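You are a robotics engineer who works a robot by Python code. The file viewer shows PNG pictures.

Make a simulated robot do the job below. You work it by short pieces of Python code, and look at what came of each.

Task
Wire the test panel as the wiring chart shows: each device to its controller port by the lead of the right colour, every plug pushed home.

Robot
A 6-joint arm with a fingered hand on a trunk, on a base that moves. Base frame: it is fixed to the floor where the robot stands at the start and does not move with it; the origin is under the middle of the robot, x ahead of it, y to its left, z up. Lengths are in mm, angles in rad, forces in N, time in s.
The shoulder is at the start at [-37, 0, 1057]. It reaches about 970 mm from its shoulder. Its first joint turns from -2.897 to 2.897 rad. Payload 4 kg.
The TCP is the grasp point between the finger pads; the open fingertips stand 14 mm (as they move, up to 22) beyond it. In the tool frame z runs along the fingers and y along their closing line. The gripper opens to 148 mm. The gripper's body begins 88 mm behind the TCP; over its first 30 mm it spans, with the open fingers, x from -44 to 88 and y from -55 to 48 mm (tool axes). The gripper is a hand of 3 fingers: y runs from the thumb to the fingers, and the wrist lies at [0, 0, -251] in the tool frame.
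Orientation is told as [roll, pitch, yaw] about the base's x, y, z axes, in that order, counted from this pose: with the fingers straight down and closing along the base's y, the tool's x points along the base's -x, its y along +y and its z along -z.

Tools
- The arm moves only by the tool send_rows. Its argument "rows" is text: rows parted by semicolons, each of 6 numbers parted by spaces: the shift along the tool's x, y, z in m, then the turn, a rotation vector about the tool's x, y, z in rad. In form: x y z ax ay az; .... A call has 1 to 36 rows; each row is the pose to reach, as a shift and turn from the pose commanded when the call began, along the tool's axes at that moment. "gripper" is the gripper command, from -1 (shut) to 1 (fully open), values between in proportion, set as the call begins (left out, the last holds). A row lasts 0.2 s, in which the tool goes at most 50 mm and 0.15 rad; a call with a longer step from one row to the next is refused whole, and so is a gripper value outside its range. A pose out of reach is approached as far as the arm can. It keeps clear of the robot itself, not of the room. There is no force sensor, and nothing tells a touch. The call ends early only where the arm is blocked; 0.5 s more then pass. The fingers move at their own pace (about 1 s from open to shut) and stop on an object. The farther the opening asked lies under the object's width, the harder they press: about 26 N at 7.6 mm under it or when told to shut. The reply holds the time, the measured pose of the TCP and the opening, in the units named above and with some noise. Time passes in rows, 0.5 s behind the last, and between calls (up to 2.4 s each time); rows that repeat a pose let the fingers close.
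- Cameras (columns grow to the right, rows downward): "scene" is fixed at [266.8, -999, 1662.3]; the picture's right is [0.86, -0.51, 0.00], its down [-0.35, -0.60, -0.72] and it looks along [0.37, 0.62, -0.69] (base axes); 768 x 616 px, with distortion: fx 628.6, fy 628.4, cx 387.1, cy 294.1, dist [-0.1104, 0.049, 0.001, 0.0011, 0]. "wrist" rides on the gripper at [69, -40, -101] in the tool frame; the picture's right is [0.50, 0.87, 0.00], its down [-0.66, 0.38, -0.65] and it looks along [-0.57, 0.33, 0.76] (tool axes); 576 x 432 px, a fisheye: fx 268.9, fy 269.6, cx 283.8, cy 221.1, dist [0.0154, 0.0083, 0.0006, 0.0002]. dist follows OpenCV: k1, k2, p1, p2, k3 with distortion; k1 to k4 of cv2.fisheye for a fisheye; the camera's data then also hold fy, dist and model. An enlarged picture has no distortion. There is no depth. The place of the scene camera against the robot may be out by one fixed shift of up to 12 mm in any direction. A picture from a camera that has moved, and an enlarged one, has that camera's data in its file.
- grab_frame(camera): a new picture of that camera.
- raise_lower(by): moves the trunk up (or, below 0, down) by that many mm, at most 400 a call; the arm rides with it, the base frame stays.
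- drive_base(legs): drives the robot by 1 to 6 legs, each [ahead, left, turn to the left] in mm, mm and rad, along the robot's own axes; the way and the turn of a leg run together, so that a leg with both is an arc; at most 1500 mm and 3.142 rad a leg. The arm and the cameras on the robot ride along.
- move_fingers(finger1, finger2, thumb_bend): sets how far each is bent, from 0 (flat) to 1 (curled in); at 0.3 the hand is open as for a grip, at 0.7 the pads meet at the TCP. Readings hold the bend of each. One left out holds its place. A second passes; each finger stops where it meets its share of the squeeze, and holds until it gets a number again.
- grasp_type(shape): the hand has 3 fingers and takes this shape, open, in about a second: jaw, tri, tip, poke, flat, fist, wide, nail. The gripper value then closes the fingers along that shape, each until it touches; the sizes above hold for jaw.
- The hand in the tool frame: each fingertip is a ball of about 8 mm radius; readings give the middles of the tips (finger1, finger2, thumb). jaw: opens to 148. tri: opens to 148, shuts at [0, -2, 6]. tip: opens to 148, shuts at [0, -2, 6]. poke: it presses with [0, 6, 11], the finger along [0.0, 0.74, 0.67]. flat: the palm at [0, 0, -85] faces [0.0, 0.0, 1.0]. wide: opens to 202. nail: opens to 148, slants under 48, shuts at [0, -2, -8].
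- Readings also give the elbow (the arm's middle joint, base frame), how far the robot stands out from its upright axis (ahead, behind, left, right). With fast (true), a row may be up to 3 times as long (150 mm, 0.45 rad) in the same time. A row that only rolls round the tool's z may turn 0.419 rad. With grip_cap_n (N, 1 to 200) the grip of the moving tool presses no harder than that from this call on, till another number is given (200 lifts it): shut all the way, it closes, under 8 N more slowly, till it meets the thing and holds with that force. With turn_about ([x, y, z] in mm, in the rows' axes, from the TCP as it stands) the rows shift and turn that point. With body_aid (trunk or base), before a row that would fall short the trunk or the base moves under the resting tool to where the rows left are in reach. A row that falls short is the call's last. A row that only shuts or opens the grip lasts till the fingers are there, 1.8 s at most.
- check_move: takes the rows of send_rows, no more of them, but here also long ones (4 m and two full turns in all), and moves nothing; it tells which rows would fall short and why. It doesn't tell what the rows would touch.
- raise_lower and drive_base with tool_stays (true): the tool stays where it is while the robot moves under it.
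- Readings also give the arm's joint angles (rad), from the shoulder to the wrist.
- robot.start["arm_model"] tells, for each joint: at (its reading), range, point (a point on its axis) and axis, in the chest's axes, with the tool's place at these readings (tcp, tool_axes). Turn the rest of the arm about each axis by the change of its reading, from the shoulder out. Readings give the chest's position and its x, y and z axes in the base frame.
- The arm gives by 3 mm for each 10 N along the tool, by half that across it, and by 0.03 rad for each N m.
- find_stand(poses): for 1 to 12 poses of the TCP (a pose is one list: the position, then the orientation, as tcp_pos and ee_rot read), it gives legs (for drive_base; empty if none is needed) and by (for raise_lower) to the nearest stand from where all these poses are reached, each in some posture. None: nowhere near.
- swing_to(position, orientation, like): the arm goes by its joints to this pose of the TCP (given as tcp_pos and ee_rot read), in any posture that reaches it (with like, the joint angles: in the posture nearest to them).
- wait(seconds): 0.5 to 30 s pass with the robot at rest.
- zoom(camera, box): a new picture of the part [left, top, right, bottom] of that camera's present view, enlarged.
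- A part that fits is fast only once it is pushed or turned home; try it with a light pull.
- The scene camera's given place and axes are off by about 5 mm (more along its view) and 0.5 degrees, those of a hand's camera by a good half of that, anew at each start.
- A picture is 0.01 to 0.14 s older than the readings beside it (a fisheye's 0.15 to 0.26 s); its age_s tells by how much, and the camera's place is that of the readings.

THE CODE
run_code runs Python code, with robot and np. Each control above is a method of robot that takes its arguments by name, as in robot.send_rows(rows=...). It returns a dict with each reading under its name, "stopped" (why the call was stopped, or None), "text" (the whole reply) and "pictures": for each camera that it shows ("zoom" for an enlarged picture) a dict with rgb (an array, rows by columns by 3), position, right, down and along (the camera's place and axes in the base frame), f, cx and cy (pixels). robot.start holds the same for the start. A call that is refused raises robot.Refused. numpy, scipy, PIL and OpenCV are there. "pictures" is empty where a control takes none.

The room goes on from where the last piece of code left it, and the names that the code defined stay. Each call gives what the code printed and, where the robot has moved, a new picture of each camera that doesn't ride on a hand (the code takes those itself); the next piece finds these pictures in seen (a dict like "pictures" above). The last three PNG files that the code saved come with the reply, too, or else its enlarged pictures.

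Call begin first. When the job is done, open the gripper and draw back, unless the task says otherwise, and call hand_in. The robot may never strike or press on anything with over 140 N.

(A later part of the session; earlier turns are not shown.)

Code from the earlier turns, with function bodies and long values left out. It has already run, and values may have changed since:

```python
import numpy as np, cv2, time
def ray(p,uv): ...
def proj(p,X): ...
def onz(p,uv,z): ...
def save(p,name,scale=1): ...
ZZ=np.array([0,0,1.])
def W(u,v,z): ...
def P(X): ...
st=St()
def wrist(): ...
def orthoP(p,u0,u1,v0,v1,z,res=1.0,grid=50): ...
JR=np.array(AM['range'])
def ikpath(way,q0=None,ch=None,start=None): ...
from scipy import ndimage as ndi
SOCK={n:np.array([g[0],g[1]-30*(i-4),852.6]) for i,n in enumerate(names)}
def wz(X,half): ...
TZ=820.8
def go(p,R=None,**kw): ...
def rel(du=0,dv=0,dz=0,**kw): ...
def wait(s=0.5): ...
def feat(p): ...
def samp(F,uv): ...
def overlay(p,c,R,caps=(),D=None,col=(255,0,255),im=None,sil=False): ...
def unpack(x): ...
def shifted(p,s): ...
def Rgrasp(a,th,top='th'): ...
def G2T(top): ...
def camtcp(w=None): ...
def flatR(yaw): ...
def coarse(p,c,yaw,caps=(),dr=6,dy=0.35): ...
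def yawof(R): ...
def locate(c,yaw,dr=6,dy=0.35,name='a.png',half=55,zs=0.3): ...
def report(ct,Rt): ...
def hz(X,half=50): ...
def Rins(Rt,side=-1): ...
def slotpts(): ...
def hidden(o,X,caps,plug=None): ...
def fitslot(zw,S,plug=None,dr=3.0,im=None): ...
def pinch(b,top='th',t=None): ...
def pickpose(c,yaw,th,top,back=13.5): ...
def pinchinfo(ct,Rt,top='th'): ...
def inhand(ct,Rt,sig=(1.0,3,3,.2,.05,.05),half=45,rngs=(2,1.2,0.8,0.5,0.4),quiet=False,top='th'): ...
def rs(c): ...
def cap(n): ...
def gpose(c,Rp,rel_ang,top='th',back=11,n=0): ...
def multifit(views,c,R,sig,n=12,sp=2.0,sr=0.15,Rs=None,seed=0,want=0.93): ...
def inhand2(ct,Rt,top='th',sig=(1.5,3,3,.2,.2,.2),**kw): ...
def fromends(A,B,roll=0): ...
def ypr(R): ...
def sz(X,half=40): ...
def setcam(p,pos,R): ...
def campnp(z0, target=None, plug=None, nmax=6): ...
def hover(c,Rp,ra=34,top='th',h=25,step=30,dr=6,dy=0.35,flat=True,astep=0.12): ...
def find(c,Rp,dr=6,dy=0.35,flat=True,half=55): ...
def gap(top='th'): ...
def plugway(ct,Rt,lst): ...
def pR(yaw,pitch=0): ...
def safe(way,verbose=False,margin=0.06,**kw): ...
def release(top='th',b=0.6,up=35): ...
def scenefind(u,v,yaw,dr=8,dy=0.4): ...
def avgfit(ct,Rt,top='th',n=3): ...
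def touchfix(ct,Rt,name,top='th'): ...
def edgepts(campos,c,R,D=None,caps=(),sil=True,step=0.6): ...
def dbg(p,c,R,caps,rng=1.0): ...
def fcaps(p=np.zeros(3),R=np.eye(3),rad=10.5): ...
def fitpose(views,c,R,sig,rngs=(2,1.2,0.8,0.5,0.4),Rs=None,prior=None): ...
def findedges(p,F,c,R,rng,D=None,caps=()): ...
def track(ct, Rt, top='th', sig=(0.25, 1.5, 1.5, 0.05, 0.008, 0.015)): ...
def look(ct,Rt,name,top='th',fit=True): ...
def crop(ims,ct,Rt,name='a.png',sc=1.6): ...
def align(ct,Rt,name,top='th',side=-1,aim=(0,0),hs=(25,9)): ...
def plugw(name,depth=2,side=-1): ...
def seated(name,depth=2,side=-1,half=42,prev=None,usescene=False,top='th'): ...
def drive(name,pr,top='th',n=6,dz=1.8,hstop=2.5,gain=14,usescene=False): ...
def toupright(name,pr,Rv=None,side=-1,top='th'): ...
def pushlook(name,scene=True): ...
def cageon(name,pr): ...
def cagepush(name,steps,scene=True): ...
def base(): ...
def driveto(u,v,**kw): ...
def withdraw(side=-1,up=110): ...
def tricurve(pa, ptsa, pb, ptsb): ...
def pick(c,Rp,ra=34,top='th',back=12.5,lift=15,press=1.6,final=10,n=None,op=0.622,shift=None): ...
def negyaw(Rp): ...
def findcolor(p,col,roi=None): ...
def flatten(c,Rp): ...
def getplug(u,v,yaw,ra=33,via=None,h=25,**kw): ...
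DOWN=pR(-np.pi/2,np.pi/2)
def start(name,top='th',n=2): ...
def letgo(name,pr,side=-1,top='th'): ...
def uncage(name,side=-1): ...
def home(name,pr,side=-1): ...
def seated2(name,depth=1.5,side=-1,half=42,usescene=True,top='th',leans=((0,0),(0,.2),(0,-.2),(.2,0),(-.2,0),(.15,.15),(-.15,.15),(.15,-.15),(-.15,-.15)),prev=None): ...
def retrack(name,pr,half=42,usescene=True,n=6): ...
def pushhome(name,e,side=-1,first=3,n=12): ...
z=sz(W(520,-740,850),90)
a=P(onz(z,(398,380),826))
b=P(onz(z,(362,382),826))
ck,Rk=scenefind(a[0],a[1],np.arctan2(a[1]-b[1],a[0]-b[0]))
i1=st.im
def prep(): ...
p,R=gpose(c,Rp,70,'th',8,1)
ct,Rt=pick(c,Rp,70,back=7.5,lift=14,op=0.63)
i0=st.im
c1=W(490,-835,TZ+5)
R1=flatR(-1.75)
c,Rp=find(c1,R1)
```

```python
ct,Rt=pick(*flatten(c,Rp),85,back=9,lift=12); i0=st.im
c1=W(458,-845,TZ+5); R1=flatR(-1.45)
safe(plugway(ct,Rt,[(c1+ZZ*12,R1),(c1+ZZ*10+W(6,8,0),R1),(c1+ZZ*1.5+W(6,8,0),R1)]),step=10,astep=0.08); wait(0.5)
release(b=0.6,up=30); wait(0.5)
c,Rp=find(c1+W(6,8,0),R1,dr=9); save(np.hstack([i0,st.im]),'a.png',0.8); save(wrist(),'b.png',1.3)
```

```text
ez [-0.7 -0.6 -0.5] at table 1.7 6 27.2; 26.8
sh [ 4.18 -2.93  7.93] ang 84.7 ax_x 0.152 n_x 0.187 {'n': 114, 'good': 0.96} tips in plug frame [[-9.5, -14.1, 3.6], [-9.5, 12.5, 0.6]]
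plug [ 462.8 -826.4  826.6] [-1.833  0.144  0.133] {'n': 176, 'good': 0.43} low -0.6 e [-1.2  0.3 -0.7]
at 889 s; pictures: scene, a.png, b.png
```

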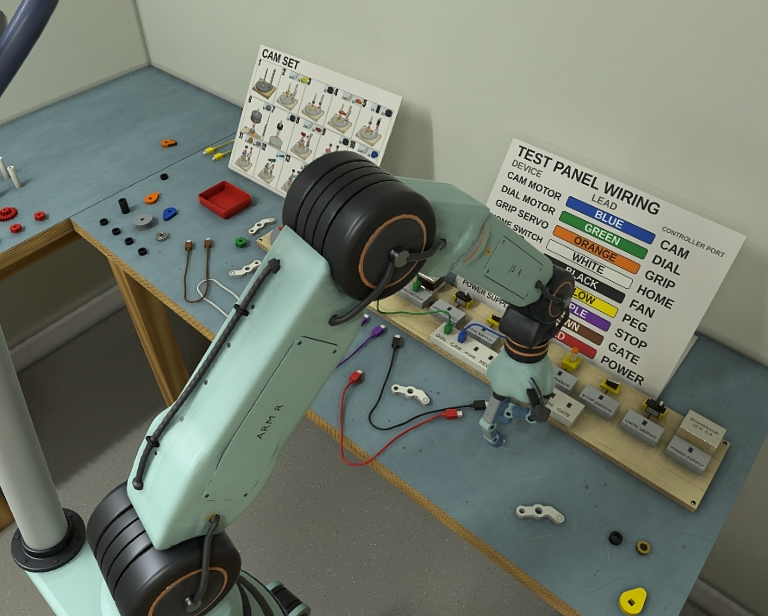

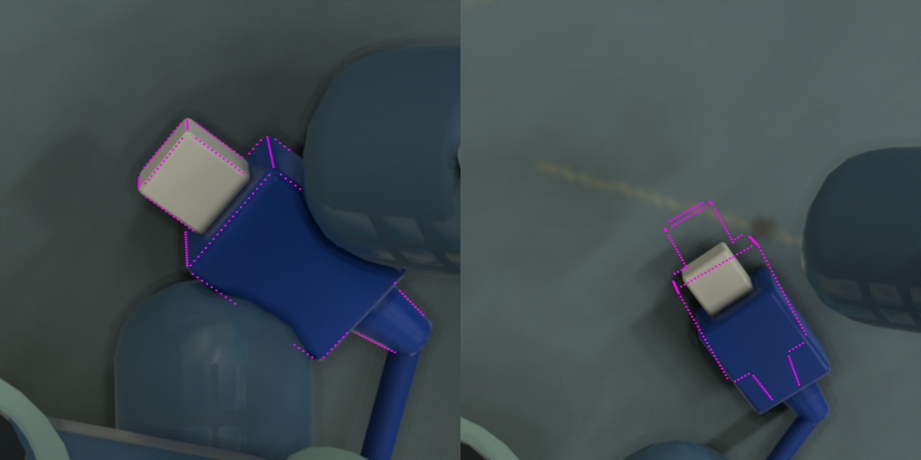

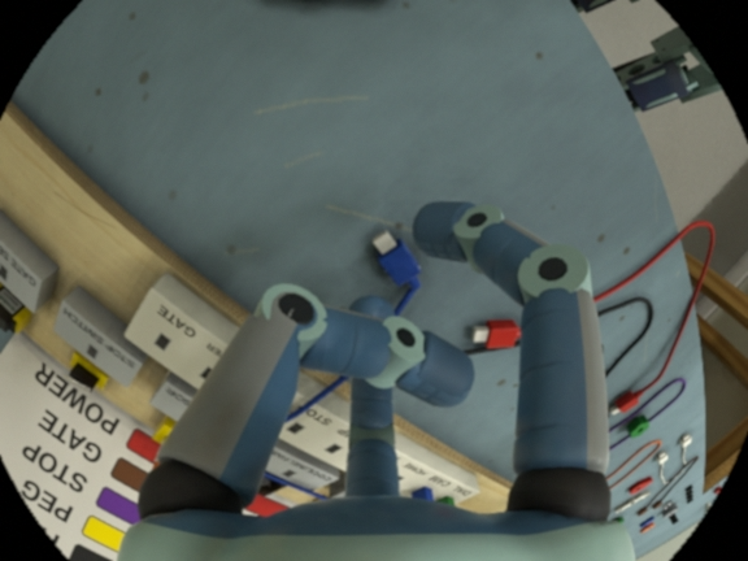

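```python
c,Rp=find(W(467,-820,TZ+5),flatR(-1.85),dr=6,dy=0.3); save(st.im,'a.png')
p,R=gpose(c,Rp,33,'th',12.5,3); print(P(p),P(p-R[:,2]*88), [P(p+R@np.array(x)).round(0).tolist() for x in [(-44,48,-88),(44,48,-88),(-47,27,-33),(47,27,-33)]])
```

```text
plug [ 465.3 -819.2  825.9] [-1.722  0.015 -0.02 ] {'n': 165, 'good': 0.95} low 1.1 e [-1.2  0.3 -0.7]
[ 467.497 -806.842  839.689] [ 479.458 -734.754  888.722] [[526.0, -715.0, 848.0], [439.0, -702.0, 850.0], [520.0, -772.0, 835.0], [427.0, -758.0, 837.0]]
at 889 s; pictures: a.png
```

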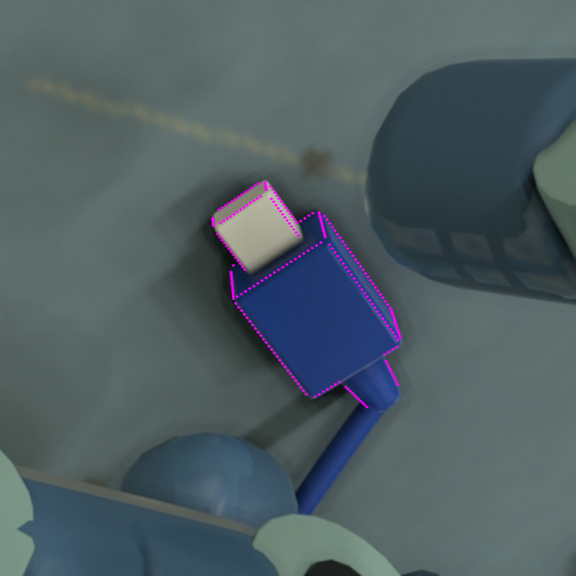

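```python
rel(dz=35,step=20)
ct,Rt=getplug(*P(c)[:2],negyaw(Rp),ra=33,h=28)
```

```text
plug [ 464.1 -820.2  826.4] [-1.732 -0.016  0.041] {'n': 105, 'good': 0.9} low -0.0 e [-2.3 -2.4  0. ]
ez [ 0.4 -0.1 -0.6] at table 1.2 6 32.2; 8 30.6; 10 28.9; 13 26.4; 26.1
sh [-3.62  1.98 19.9 ] ang 31.7 ax_x -0.297 n_x -0.091 {'n': 84, 'good': 1.0} tips in plug frame [[-18.5, -12.6, 2.4], [-10.6, 11.9, 6.8]]
at 910 s; pictures: scene, b.png
```

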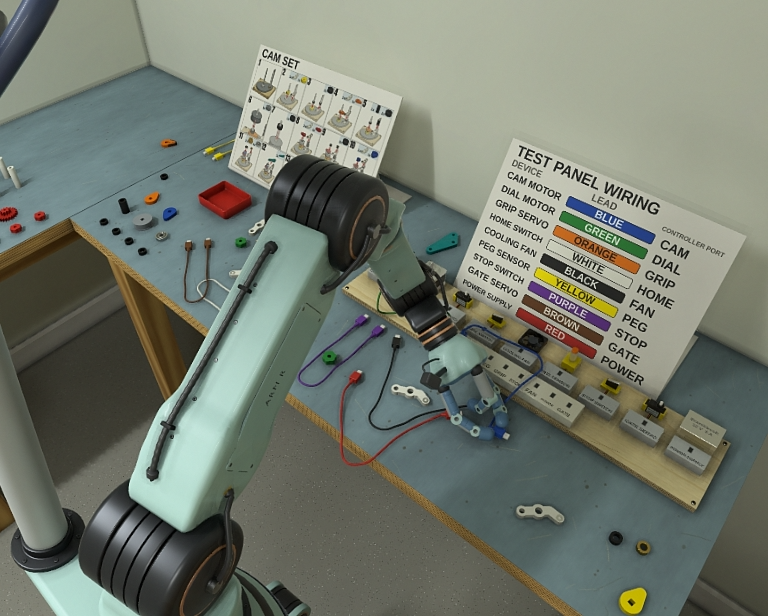

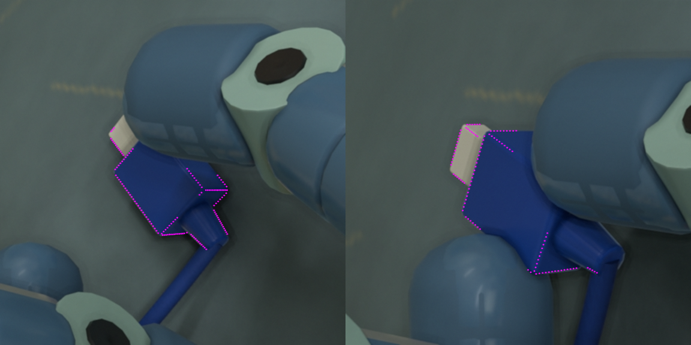

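```python
p0,R0_=st.cmd; cw=p0+R0_@ct; Rw=R0_@Rt; print(P(cw),ypr(Rw))
c1=cw.copy(); c1[2]=TZ+5; R1=flatR(negyaw(Rw)+0.1)
rel(0,0,-12.5,step=5); wait(0.5); release(b=0.6,up=25); wait(0.5)
c,Rp=find(c1,flatR(negyaw(Rw)),dr=9,dy=0.5); save(st.im,'a.png'); save(sz(c,45),'b.png')
```

```text
[ 468.547 -822.133  840.341] [-1.43   0.021 -0.089]
plug [ 467.8 -819.7  826.2] [-1.767 -0.019  0.013] {'n': 126, 'good': 0.91} low 0.7 e [-2.1 -1.4  0.1]
at 916 s; pictures: scene, a.png, b.png
```

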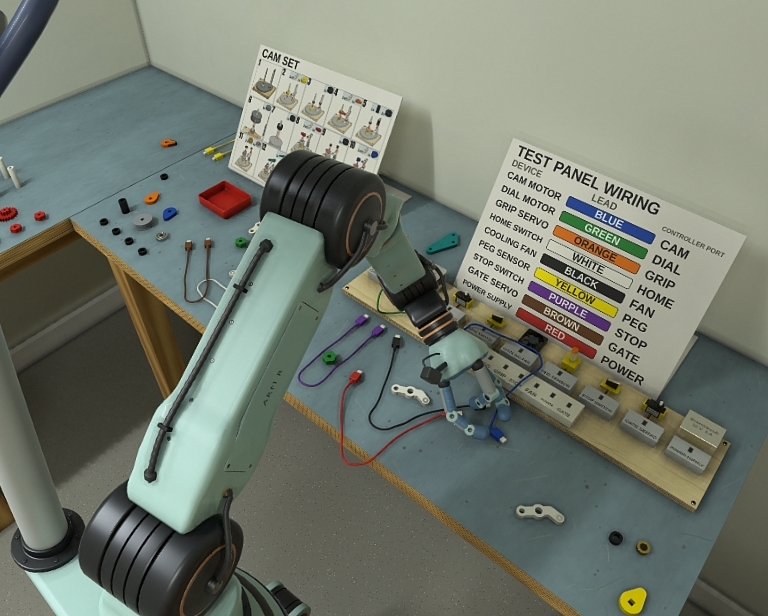

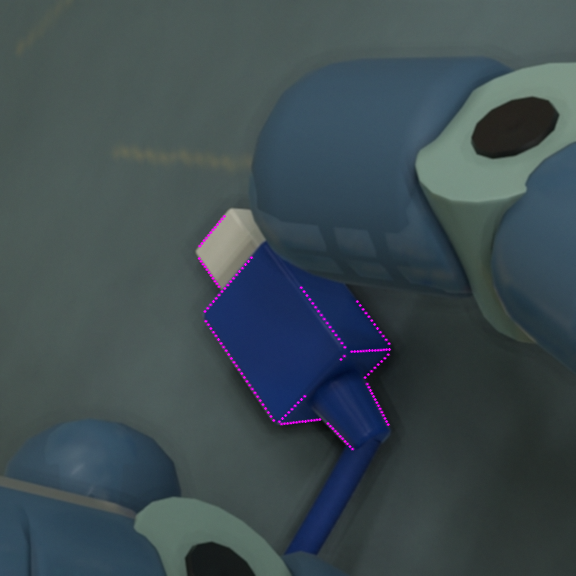

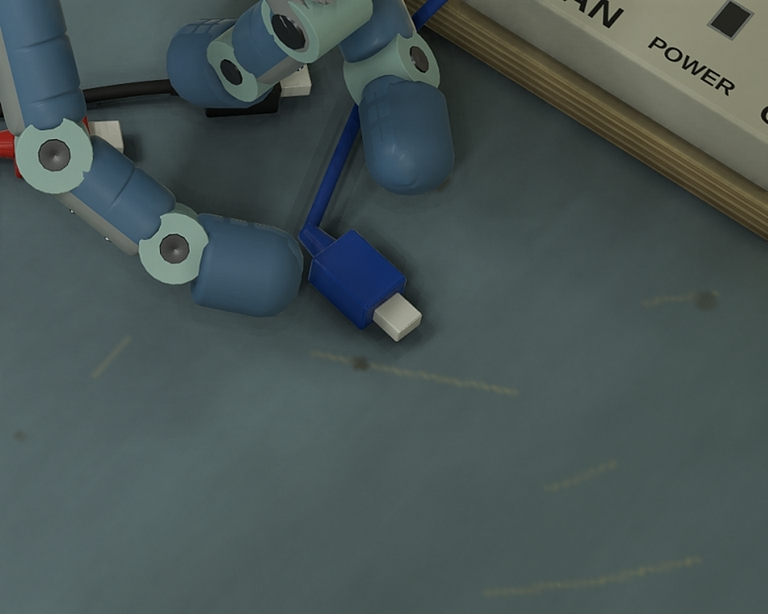

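```python
rel(dz=25,step=20)
p,R=gpose(c,Rp,85,'th',10,3); safe([(p+ZZ*45,R)],free=True,astep=0.1); c,Rp=hover(c,Rp,85)
ct,Rt=pick(*flatten(c,Rp),85,back=9,lift=12); i0=st.im
c1=W(436,-868,TZ+5); R1=flatR(-2.1)
safe(plugway(ct,Rt,[(W(455,-840,880),flatR(-1.9)),(c1+ZZ*35+W(-8,-12,0),R1),(c1+ZZ*12,R1),(c1+ZZ*1.5,R1)]),step=12,astep=0.08); wait(0.5)
release(b=0.6,up=30); wait(0.5)
c,Rp=find(c1,R1,dr=10); save(np.hstack([i0,st.im]),'a.png',0.8); save(wrist(),'b.png',1.3)
```

```text
plug [ 468.  -819.8  826.3] [-1.756 -0.007  0.051] {'n': 132, 'good': 0.92} low 0.4 e [-0.8 -0.3 -0.4]
ez [-0.2 -0.3 -0.8] at table 1.5 6 26.9; 25.6
sh [ 3.86 -3.18  8.46] ang 83.9 ax_x 0.15 n_x 0.094 {'n': 102, 'good': 0.97} tips in plug frame [[-8.4, -13.1, 2.3], [-9.6, 12.5, 3.1]]
plug [ 437.1 -868.5  826.1] [-2.026 -0.005  0.031] {'n': 134, 'good': 0.9} low 1.0 e [-0.6 -0.5 -1.1]
at 940 s; pictures: scene, a.png, b.png
```

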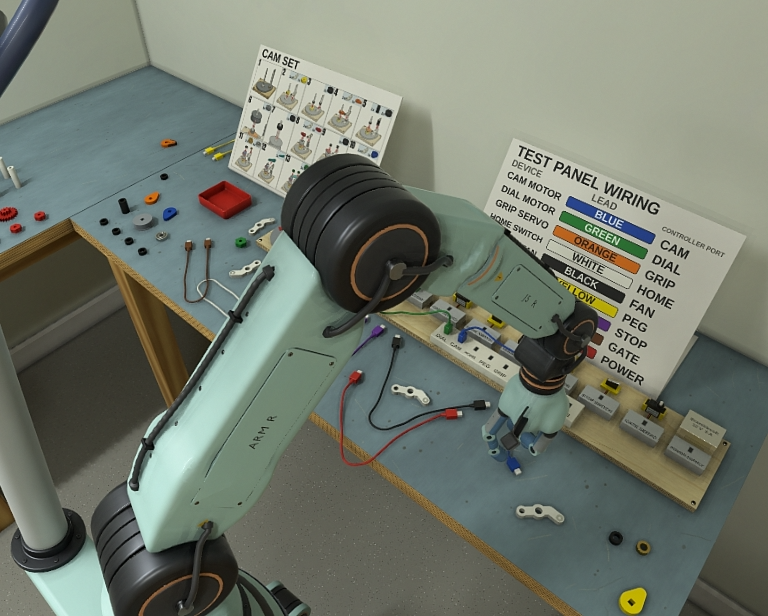

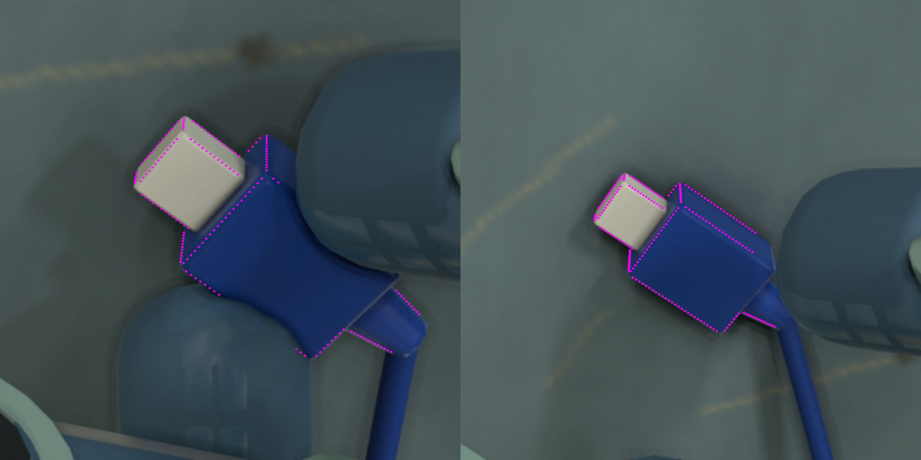

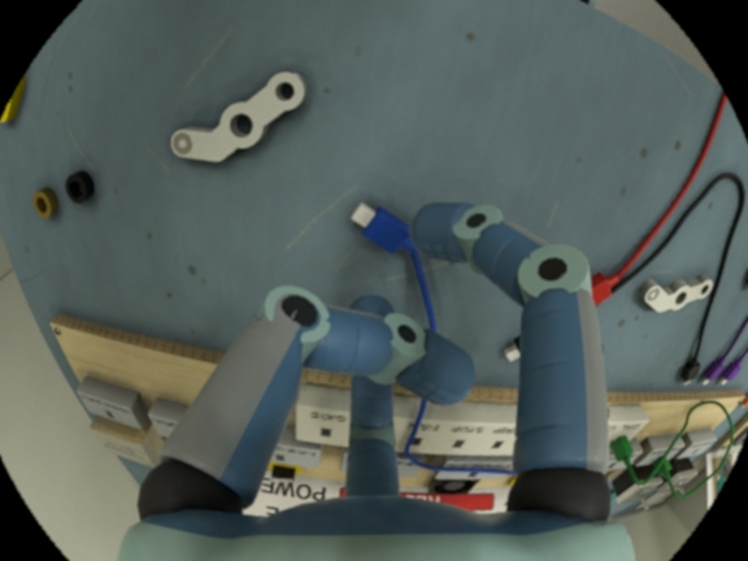

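```python
for u,v,y in [(400,-860,-2.4),(390,-850,-2.6),(380,-840,-2.8)]:
    p,R=gpose(W(u,v,TZ+5),flatR(y),33,'th',12.5,3); q=ikpath([(p+ZZ*50,R),(p,R)],start=st.cmd); print(y,q[-1].round(2))
print(JR)
z=sz(W(520,-780,850),80); save(z,'a.png')
```

```text
-2.4 [ 0.01  0.81  0.    1.51 -0.61  1.5  -0.43  0.  ]
-2.6 [ 0.06  0.85  0.    1.43 -0.49  1.59 -0.37  0.  ]
-2.8 [ 0.1   0.87  0.    1.37 -0.36  1.66 -0.3   0.  ]
[[-2.862  2.862]
 [-1.466  2.059]
 [ 0.     0.   ]
 [ 0.035  2.566]
 [-2.862  2.862]
 [-2.007  2.007]
 [-3.002  3.002]]
at 940 s; pictures: a.png
```

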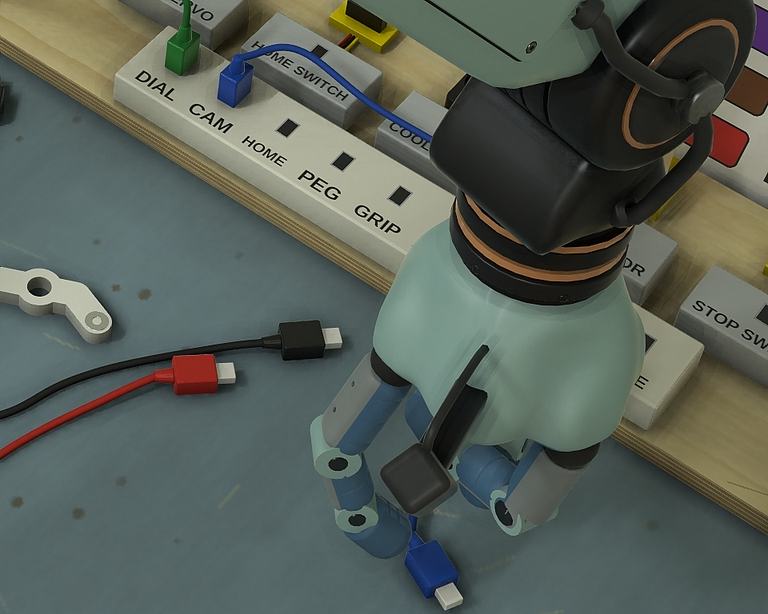

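```python
ct,Rt=pick(*flatten(c,Rp),85,back=9,lift=12); i0=st.im
c1=W(405,-858,TZ+5); R1=flatR(-2.75)
safe(plugway(ct,Rt,[(c1+ZZ*14+W(-6,0,0),R1),(c1+ZZ*8,R1),(c1+ZZ*1.5,R1)]),step=10,astep=0.08); wait(0.5)
release(b=0.6,up=30); wait(0.5)
c,Rp=find(c1,R1,dr=10); save(np.hstack([i0,st.im]),'a.png',0.8); save(wrist(),'b.png',1.3)
```

```text
ez [-0.4 -0.2  0.8] at table 2.8 6 28.9; 8 27.0; 25.9
sh [ 5.68 -3.91  8.94] ang 84.4 ax_x 0.174 n_x 0.148 {'n': 107, 'good': 0.88} tips in plug frame [[-9.3, -13.5, 3.8], [-9.4, 12.3, 2.3]]
plug [ 407.5 -860.6  825.9] [-2.615  0.012  0.019] {'n': 158, 'good': 0.95} low 1.6 e [-0.   0.1  0.1]
at 962 s; pictures: scene, a.png, b.png
```

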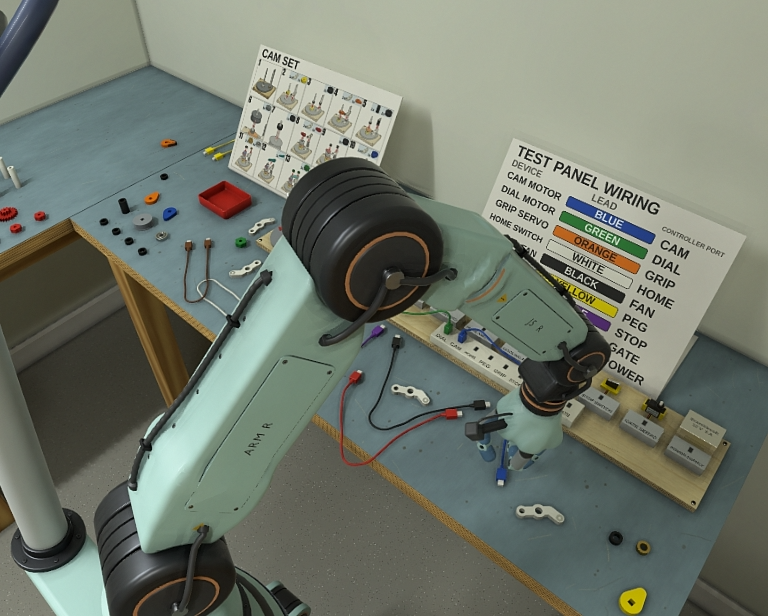

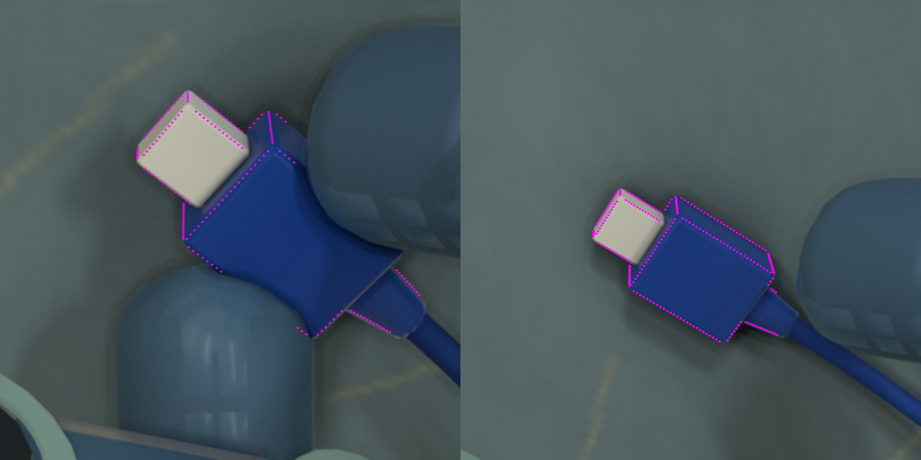

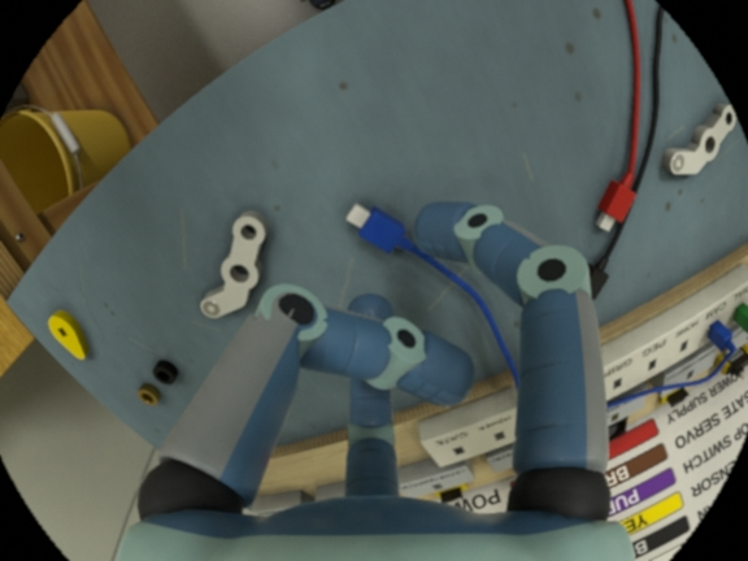

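```python
rel(dz=30,step=20)
ct,Rt=getplug(*P(c)[:2],negyaw(Rp),ra=32,h=28)
```

```text
plug [ 407.2 -859.1  826.1] [-2.62  -0.001  0.034] {'n': 80, 'good': 0.88} low -0.1 e [-1.8  0.7  0.7]
ez [-0.2  0.3  0.4] at table 0.4 6 27.8; 26.1
sh [-0.37  1.06 16.22] ang 36.4 ax_x 0.008 n_x -0.027 {'n': 105, 'good': 1.0} tips in plug frame [[-11.5, -14.2, 1.6], [-11.5, 11.9, 2.5]]
at 977 s; pictures: scene, b.png
```

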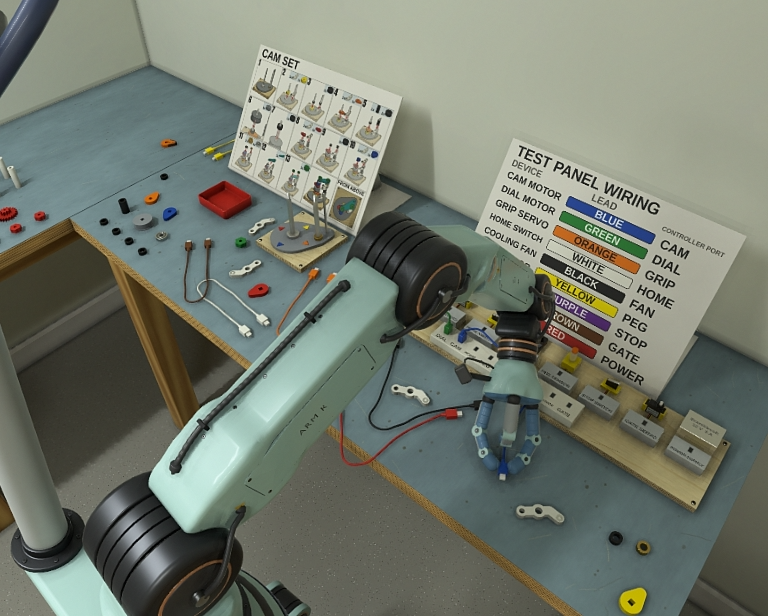

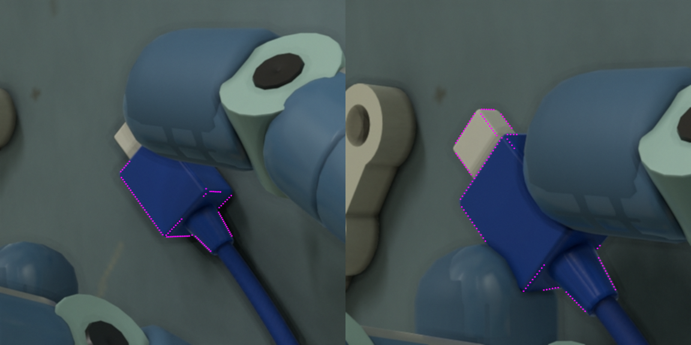

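```python
name='dCAM'; S=W(*SOCK[name])
way=plugway(ct,Rt,[(W(430,-840,890),pR(-2.4,0.1)),(W(470,-790,950),pR(-1.9,0.5)),(W(500,-720,990),pR(-1.57,1.0)),(W(540,-620,1000),pR(-1.57,1.4)),(W(590,-500,975),DOWN),(S+ZZ*72,DOWN)])
safe(way,verbose=True,step=18,astep=0.08); wait(0.5)
ct,Rt=inhand2(ct,Rt); save(st.im,'a.png'); save(wrist(),'b.png',1.3)
```

```text
[[ 0.03  0.76  0.    1.42 -0.52  1.58 -0.45  0.  ]
 [-0.    0.65  0.    1.51 -0.55  1.49 -0.49  0.  ]
 [-0.02  0.56  0.    1.57 -0.55  1.4  -0.59  0.  ]
 [-0.04  0.47  0.    1.64 -0.54  1.3  -0.69  0.  ]
 [-0.04  0.38  0.    1.69 -0.51  1.21 -0.81  0.  ]
 [-0.04  0.31  0.    1.73 -0.47  1.12 -0.94  0.  ]
 [-0.01  0.26  0.    1.72 -0.3   1.06 -1.17  0.  ]
 [ 0.03  0.23  0.    1.7  -0.11  1.04 -1.43  0.  ]
 [ 0.08  0.22  0.    1.67  0.09  1.06 -1.68  0.  ]
 [ 0.08  0.27  0.    1.6   0.31  1.11 -1.77  0.  ]
 [ 0.08  0.34  0.    1.53  0.52  1.16 -1.86  0.  ]
 [ 0.02  0.39  0.    1.49  0.58  1.14 -1.84  0.  ]
 [-0.03  0.45  0.    1.43  0.64  1.13 -1.82  0.  ]
 [-0.08  0.52  0.    1.37  0.7   1.11 -1.8   0.  ]
 [-0.12  0.59  0.    1.31  0.7   1.08 -1.78  0.  ]
 [-0.15  0.68  0.    1.23  0.7   1.05 -1.76  0.  ]] [-0.15  0.68  0.    1.23  0.7   1.05 -1.76  0.  ]
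sh [-0.08 -0.04 15.49] ang 40.8 ax_x 0.013 n_x -0.036 {'n': 109, 'good': 0.99} tips in plug frame [[-11.4, -14.0, 1.0], [-11.5, 12.1, 2.1]]
at 986 s; pictures: scene, a.png, b.png
```

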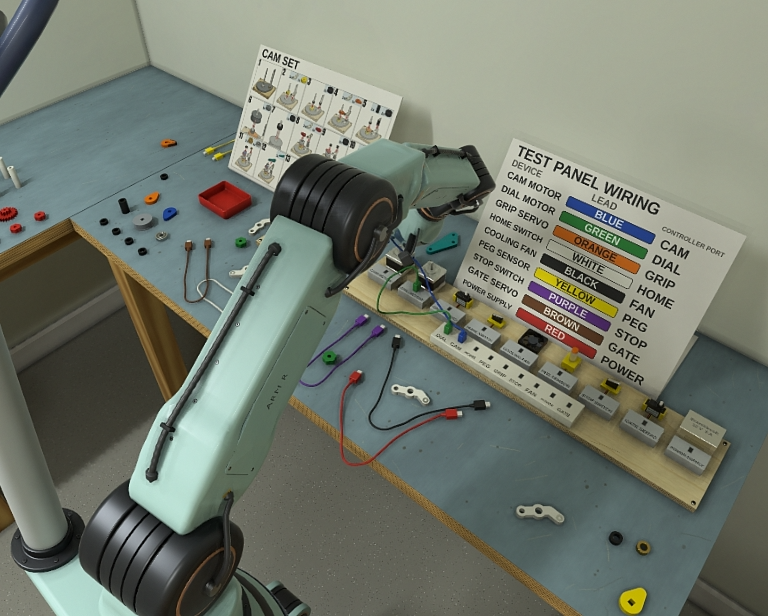

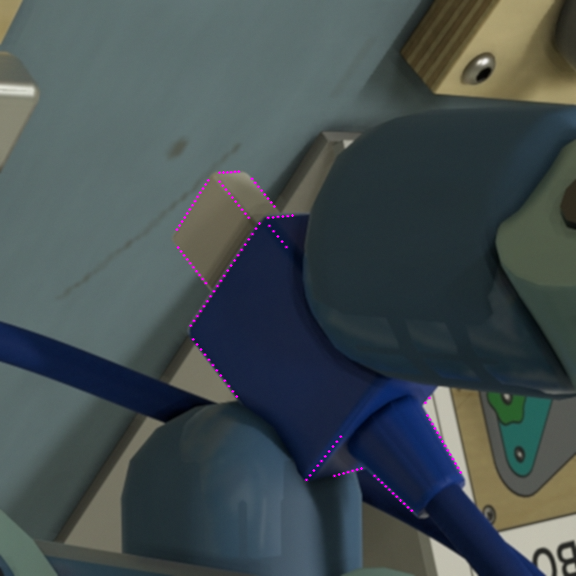

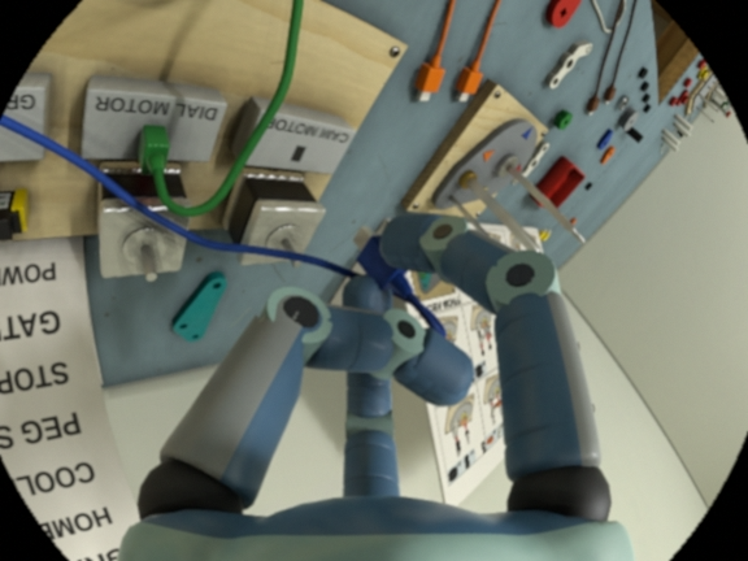

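```python
p0,R0_=st.cmd
save(sz(p0+W(0,-40,0),60),'a.png'); save(wz(p0+W(10,0,10),150),'b.png',1.4)
```

```text
at 986 s; pictures: a.png, b.png
```

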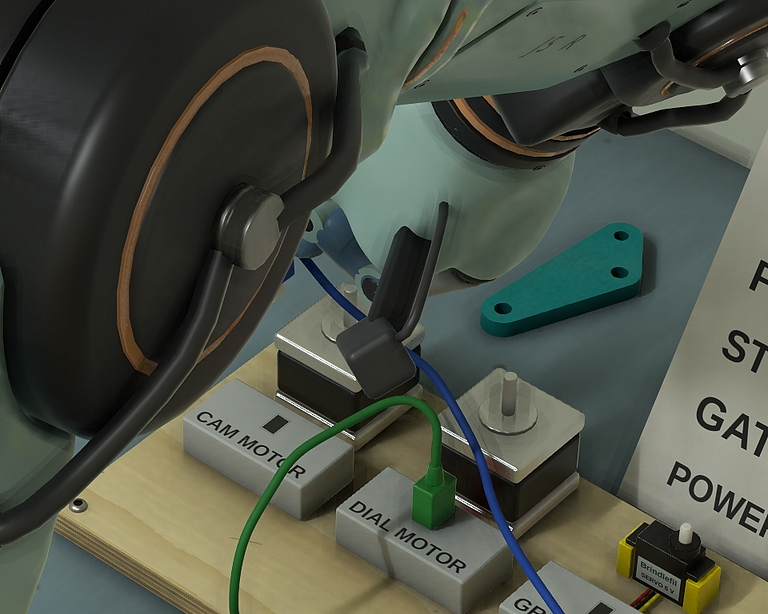

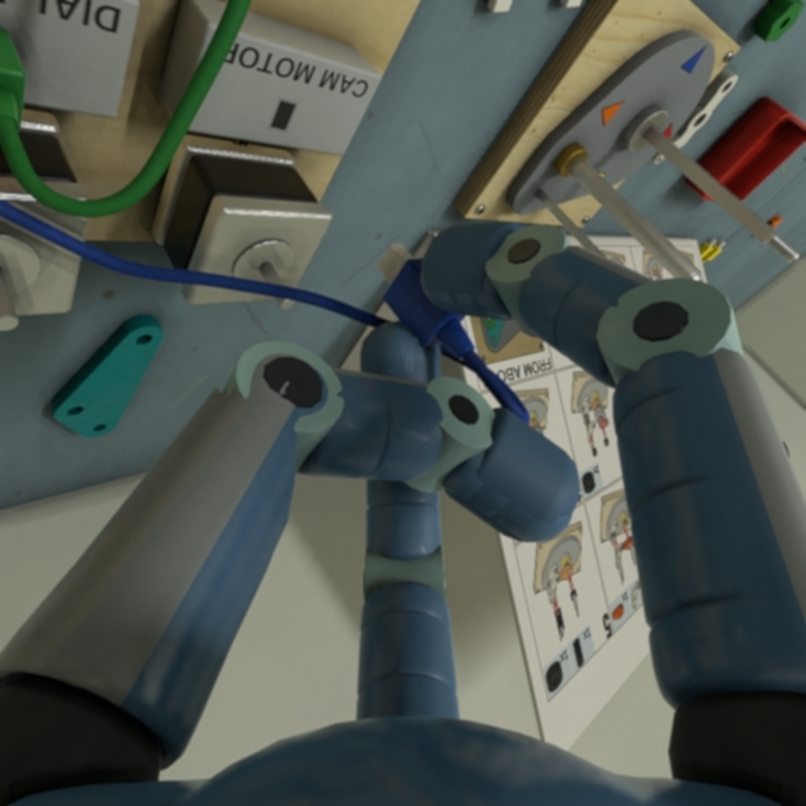

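```python
way=plugway(ct,Rt,[(W(600,-520,990),DOWN),(W(560,-660,1050),DOWN),(W(560,-700,1050),DOWN),(W(620,-700,1050),DOWN)])
safe(way,step=22,astep=0.08); wait(0.5); i0=wrist()['rgb']
way=plugway(ct,Rt,[(W(632,-620,1040),DOWN),(W(632,-540,1000),DOWN)])
safe(way,step=18,astep=0.08); wait(0.5); i1=wrist()['rgb']
save(np.hstack([i0,i1]),'b.png',1.1)
```

```text
at 994 s; pictures: scene, b.png
```

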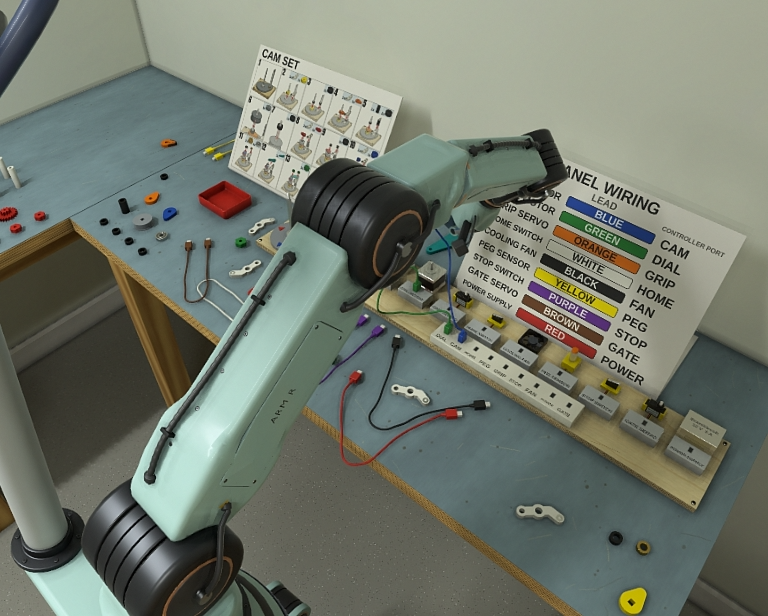

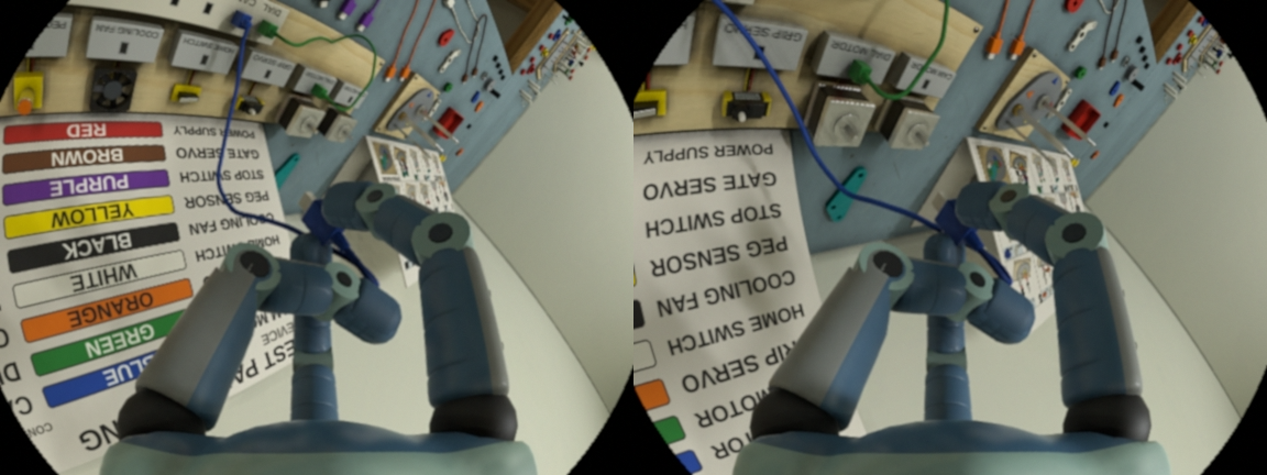

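```python
way=plugway(ct,Rt,[(W(600,-620,1040),DOWN),(W(575,-740,1040),pR(-1.57,0.9)),(W(575,-850,1020),pR(-1.57,0.2)),(W(590,-900,1000),pR(-1.5,0.0))])
safe(way,step=22,astep=0.08,verbose=True); wait(0.5); i0=wrist()['rgb']; save(sz(W(590,-780,960),110),'a.png')
save(i0,'b.png',1.2)
```

```text
[[ 0.09  0.56  0.    1.2   0.75  1.33 -1.86  0.  ]
 [ 0.16  0.51  0.    1.23  0.75  1.39 -1.91  0.  ]
 [ 0.15  0.47  0.    1.22  0.58  1.37 -1.85  0.  ]
 [ 0.14  0.44  0.    1.22  0.41  1.35 -1.79  0.  ]
 [ 0.12  0.41  0.    1.23  0.24  1.32 -1.73  0.  ]
 [ 0.09  0.38  0.    1.26  0.06  1.3  -1.66  0.  ]
 [ 0.06  0.38  0.    1.28 -0.13  1.26 -1.58  0.  ]
 [ 0.02  0.39  0.    1.32 -0.32  1.23 -1.48  0.  ]
 [-0.01  0.4   0.    1.36 -0.52  1.22 -1.37  0.  ]
 [-0.03  0.43  0.    1.41 -0.72  1.21 -1.25  0.  ]
 [-0.02  0.45  0.    1.44 -0.85  1.17 -1.2   0.  ]
 [-0.    0.49  0.    1.47 -0.98  1.14 -1.13  0.  ]] [-0.    0.49  0.    1.47 -0.98  1.14 -1.13  0.  ]
at 1000 s; pictures: scene, a.png, b.png
```

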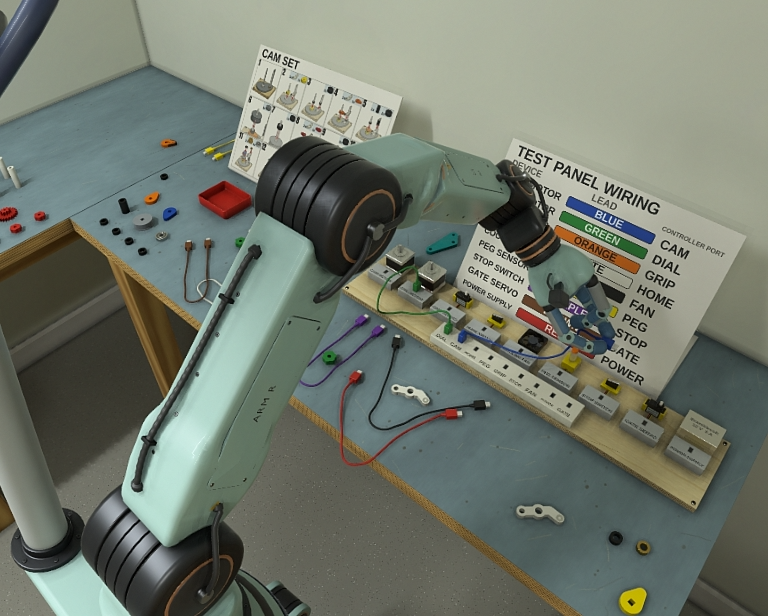

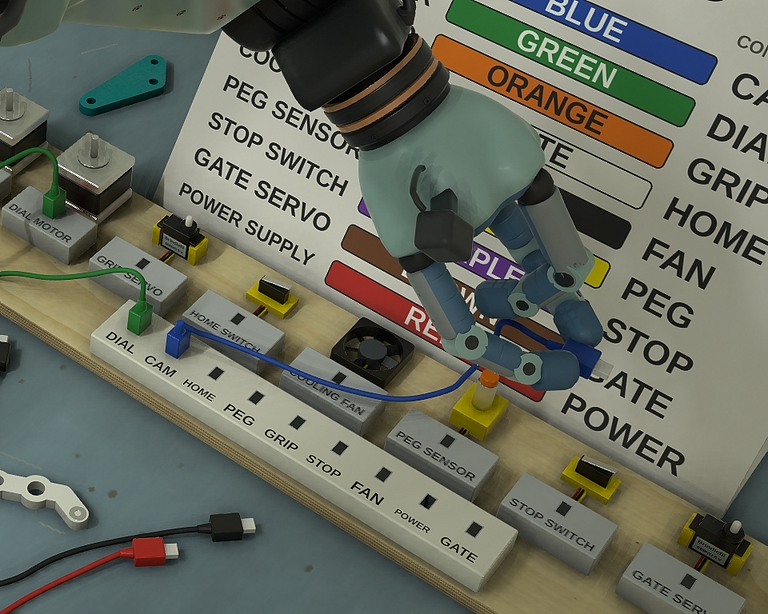

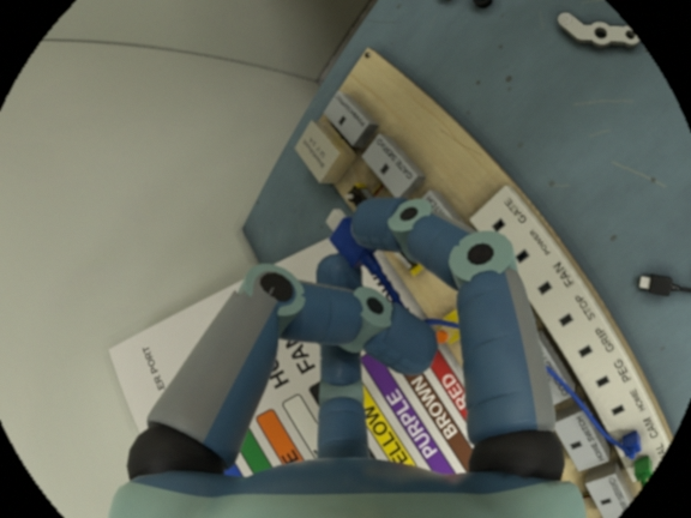

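```python
way=plugway(ct,Rt,[(W(640,-880,1030),pR(-1.1,0.1)),(W(655,-800,1060),pR(-0.9,0.7)),(W(655,-720,1070),pR(-0.9,1.3)),(W(655,-660,1060),pR(-1.1,1.5))])
safe(way,step=22,astep=0.08,verbose=True); wait(0.5); i0=wrist()['rgb']; save(sz(W(620,-660,990),90),'a.png')
save(i0,'b.png',1.2)
```

```text
[[ 0.    0.45  0.    1.49 -0.97  1.04 -1.25  0.  ]
 [ 0.02  0.42  0.    1.5  -0.94  0.94 -1.38  0.  ]
 [ 0.04  0.39  0.    1.49 -0.89  0.85 -1.54  0.  ]
 [ 0.06  0.4   0.    1.38 -0.62  0.91 -1.82  0.  ]
 [ 0.08  0.43  0.    1.24 -0.39  1.02 -2.05  0.  ]
 [ 0.1   0.49  0.    1.07 -0.21  1.19 -2.22  0.  ]
 [ 0.12  0.58  0.    0.86 -0.07  1.39 -2.34  0.  ]
 [ 0.14  0.81  0.    0.41  0.08  1.75 -2.35  0.  ]
 [ 0.16  0.92  0.    0.21  0.24  1.94 -2.3   0.07]
 [ 0.17  0.95  0.    0.21  0.4   2.01 -2.24  0.14]
 [ 0.17  0.97  0.    0.21  0.52  2.01 -2.09  0.13]
 [ 0.16  1.    0.    0.21  0.64  1.99 -1.95  0.11]] [ 0.16  1.    0.    0.21  0.64  1.99 -1.95  0.11]
Traceback (most recent call last):
  File "code143", line 2, in <module>
    safe(way,step=22,astep=0.08,verbose=True); wait(0.5); i0=wrist()['rgb']; save(sz(W(620,-660,990),90),'a.png')
    ~~~~^^^^^^^^^^^^^^^^^^^^^^^^^^^^^^^^^^^^^
RuntimeError: path not safe
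at 1000 s; pictures: none, as the robot has not moved
```

```python
driveto(98,-640,tool_stays=True)
way=plugway(ct,Rt,[(W(635,-880,1010),pR(-1.2,0.1)),(W(645,-810,1030),pR(-1.05,0.7)),(W(645,-730,1040),pR(-1.1,1.3)),(W(645,-660,1030),pR(-1.3,1.5))])
safe(way,step=22,astep=0.08,verbose=True); wait(0.5); i0=wrist()['rgb']; save(sz(W(620,-660,990),90),'a.png')
save(i0,'b.png',1.2)
```

```text
base [  97.2  -637.07    0.01] tcp [ 588. -888. 1010.] [542.0, 307.0, 356.0, 268.0]
[[ 0.14  0.31  0.    1.74 -1.03  0.86 -1.23  0.  ]
 [ 0.16  0.29  0.    1.72 -0.97  0.74 -1.42  0.  ]
 [ 0.19  0.29  0.    1.64 -0.67  0.77 -1.73  0.  ]
 [ 0.22  0.3   0.    1.54 -0.41  0.86 -1.99  0.  ]
 [ 0.25  0.34  0.    1.42 -0.2   1.   -2.18  0.  ]
 [ 0.28  0.39  0.    1.29 -0.04  1.15 -2.32  0.  ]
 [ 0.29  0.46  0.    1.17  0.07  1.32 -2.36  0.  ]
 [ 0.31  0.53  0.    1.03  0.18  1.48 -2.37  0.  ]
 [ 0.32  0.62  0.    0.9   0.28  1.64 -2.36  0.  ]
 [ 0.33  0.71  0.    0.77  0.39  1.79 -2.32  0.  ]
 [ 0.32  0.68  0.    0.87  0.5   1.74 -2.23  0.  ]
 [ 0.3   0.65  0.    0.98  0.6   1.68 -2.15  0.  ]] [ 0.3   0.65  0.    0.98  0.6   1.68 -2.15  0.  ]
at 1010 s; pictures: scene, a.png, b.png
```

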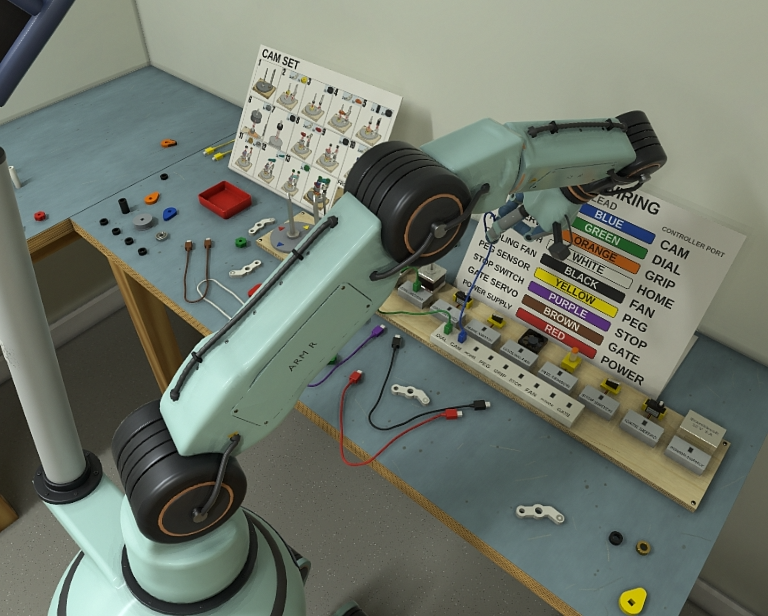

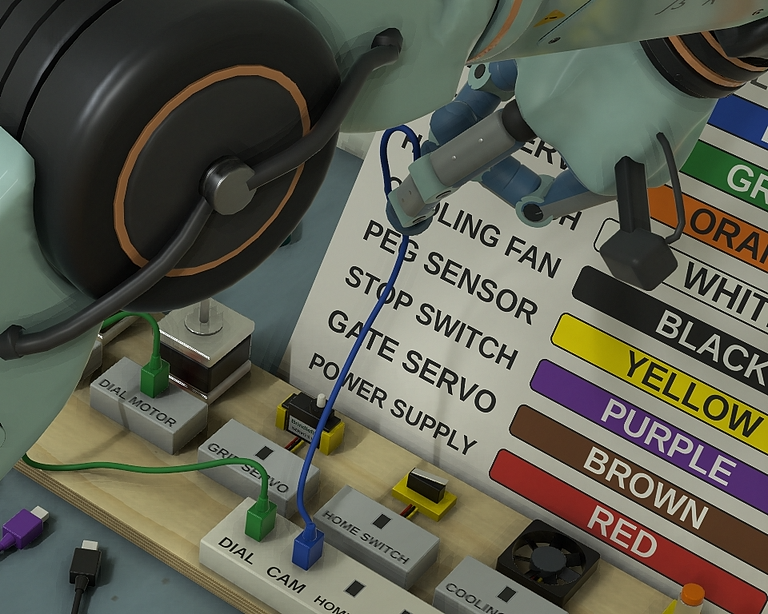

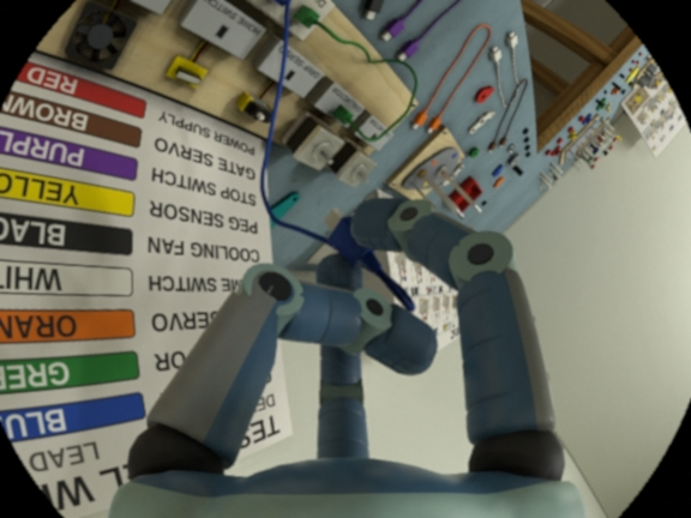

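```python
src='''
def colmask(p,col):
    hsv=cv2.cvtColor(p['rgb'],cv2.COLOR_RGB2HSV).astype(int); H,S_,V_=hsv[...,0],hsv[...,1],hsv[...,2]
    rng={'blue':(108,125,160),'green':(50,75,130),'red':(-5,5,150),'orange':(8,16,170),'yellow':(24,33,170),'purple':(128,145,110)}[col]
    Hs=np.where(H>165,H-180,H); return ((Hs>=rng[0])&(Hs<=rng[1])&(S_>rng[2])&(V_>25))
def cross2(pa,uv,pb,mask,near,rng=70):
    d=ray(pa,uv); o=np.array(pa['position']); t0=(near-o)@d; X=o+np.arange(t0-rng,t0+rng,0.5)[:,None]*d; q=np.round(proj(pb,X)).astype(int)
    ok=(q.min(1)>=0)&(q[:,0]<mask.shape[1])&(q[:,1]<mask.shape[0]); hit=np.zeros(len(X),bool); hit[ok]=mask[q[ok,1],q[ok,0]]
    lab,n=ndi.label(hit); return [X[lab==i+1].mean(0) for i in range(n)]
'''
open('lib22.py','a').write(src); exec(src)
p,R=camtcp(); cw=p+R@ct
zs=sz(cw,35); zw=wz(cw,120); save(zs,'a.png'); save(zw,'b.png')
m=colmask(zs,'blue'); mw=colmask(zw,'blue')
for row in range(60,600,45):
    xs=np.where(m[row])[0]
    if len(xs)==0: continue
    for g in np.split(xs,np.where(np.diff(xs)>2)[0]+1):
        if 4<len(g)<30: print(row,int(g.mean()),[P(x-cw).round(0).tolist() for x in cross2(zs,(g.mean(),row),zw,mw,cw)])
```

```text
105 299 [[6.0, 26.0, 31.0]]
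105 361 [[1.0, 11.0, 42.0]]
150 290 [[9.0, 28.0, 18.0]]
150 376 [[-2.0, 5.0, 36.0]]
195 296 [[9.0, 26.0, 9.0], [16.0, 30.0, 3.0], [19.0, 32.0, -0.0]]
240 302 [[8.0, 23.0, 0.0]]
375 347 []
420 334 []
465 318 []
510 297 []
555 272 []
at 1010 s; pictures: a.png, b.png
```

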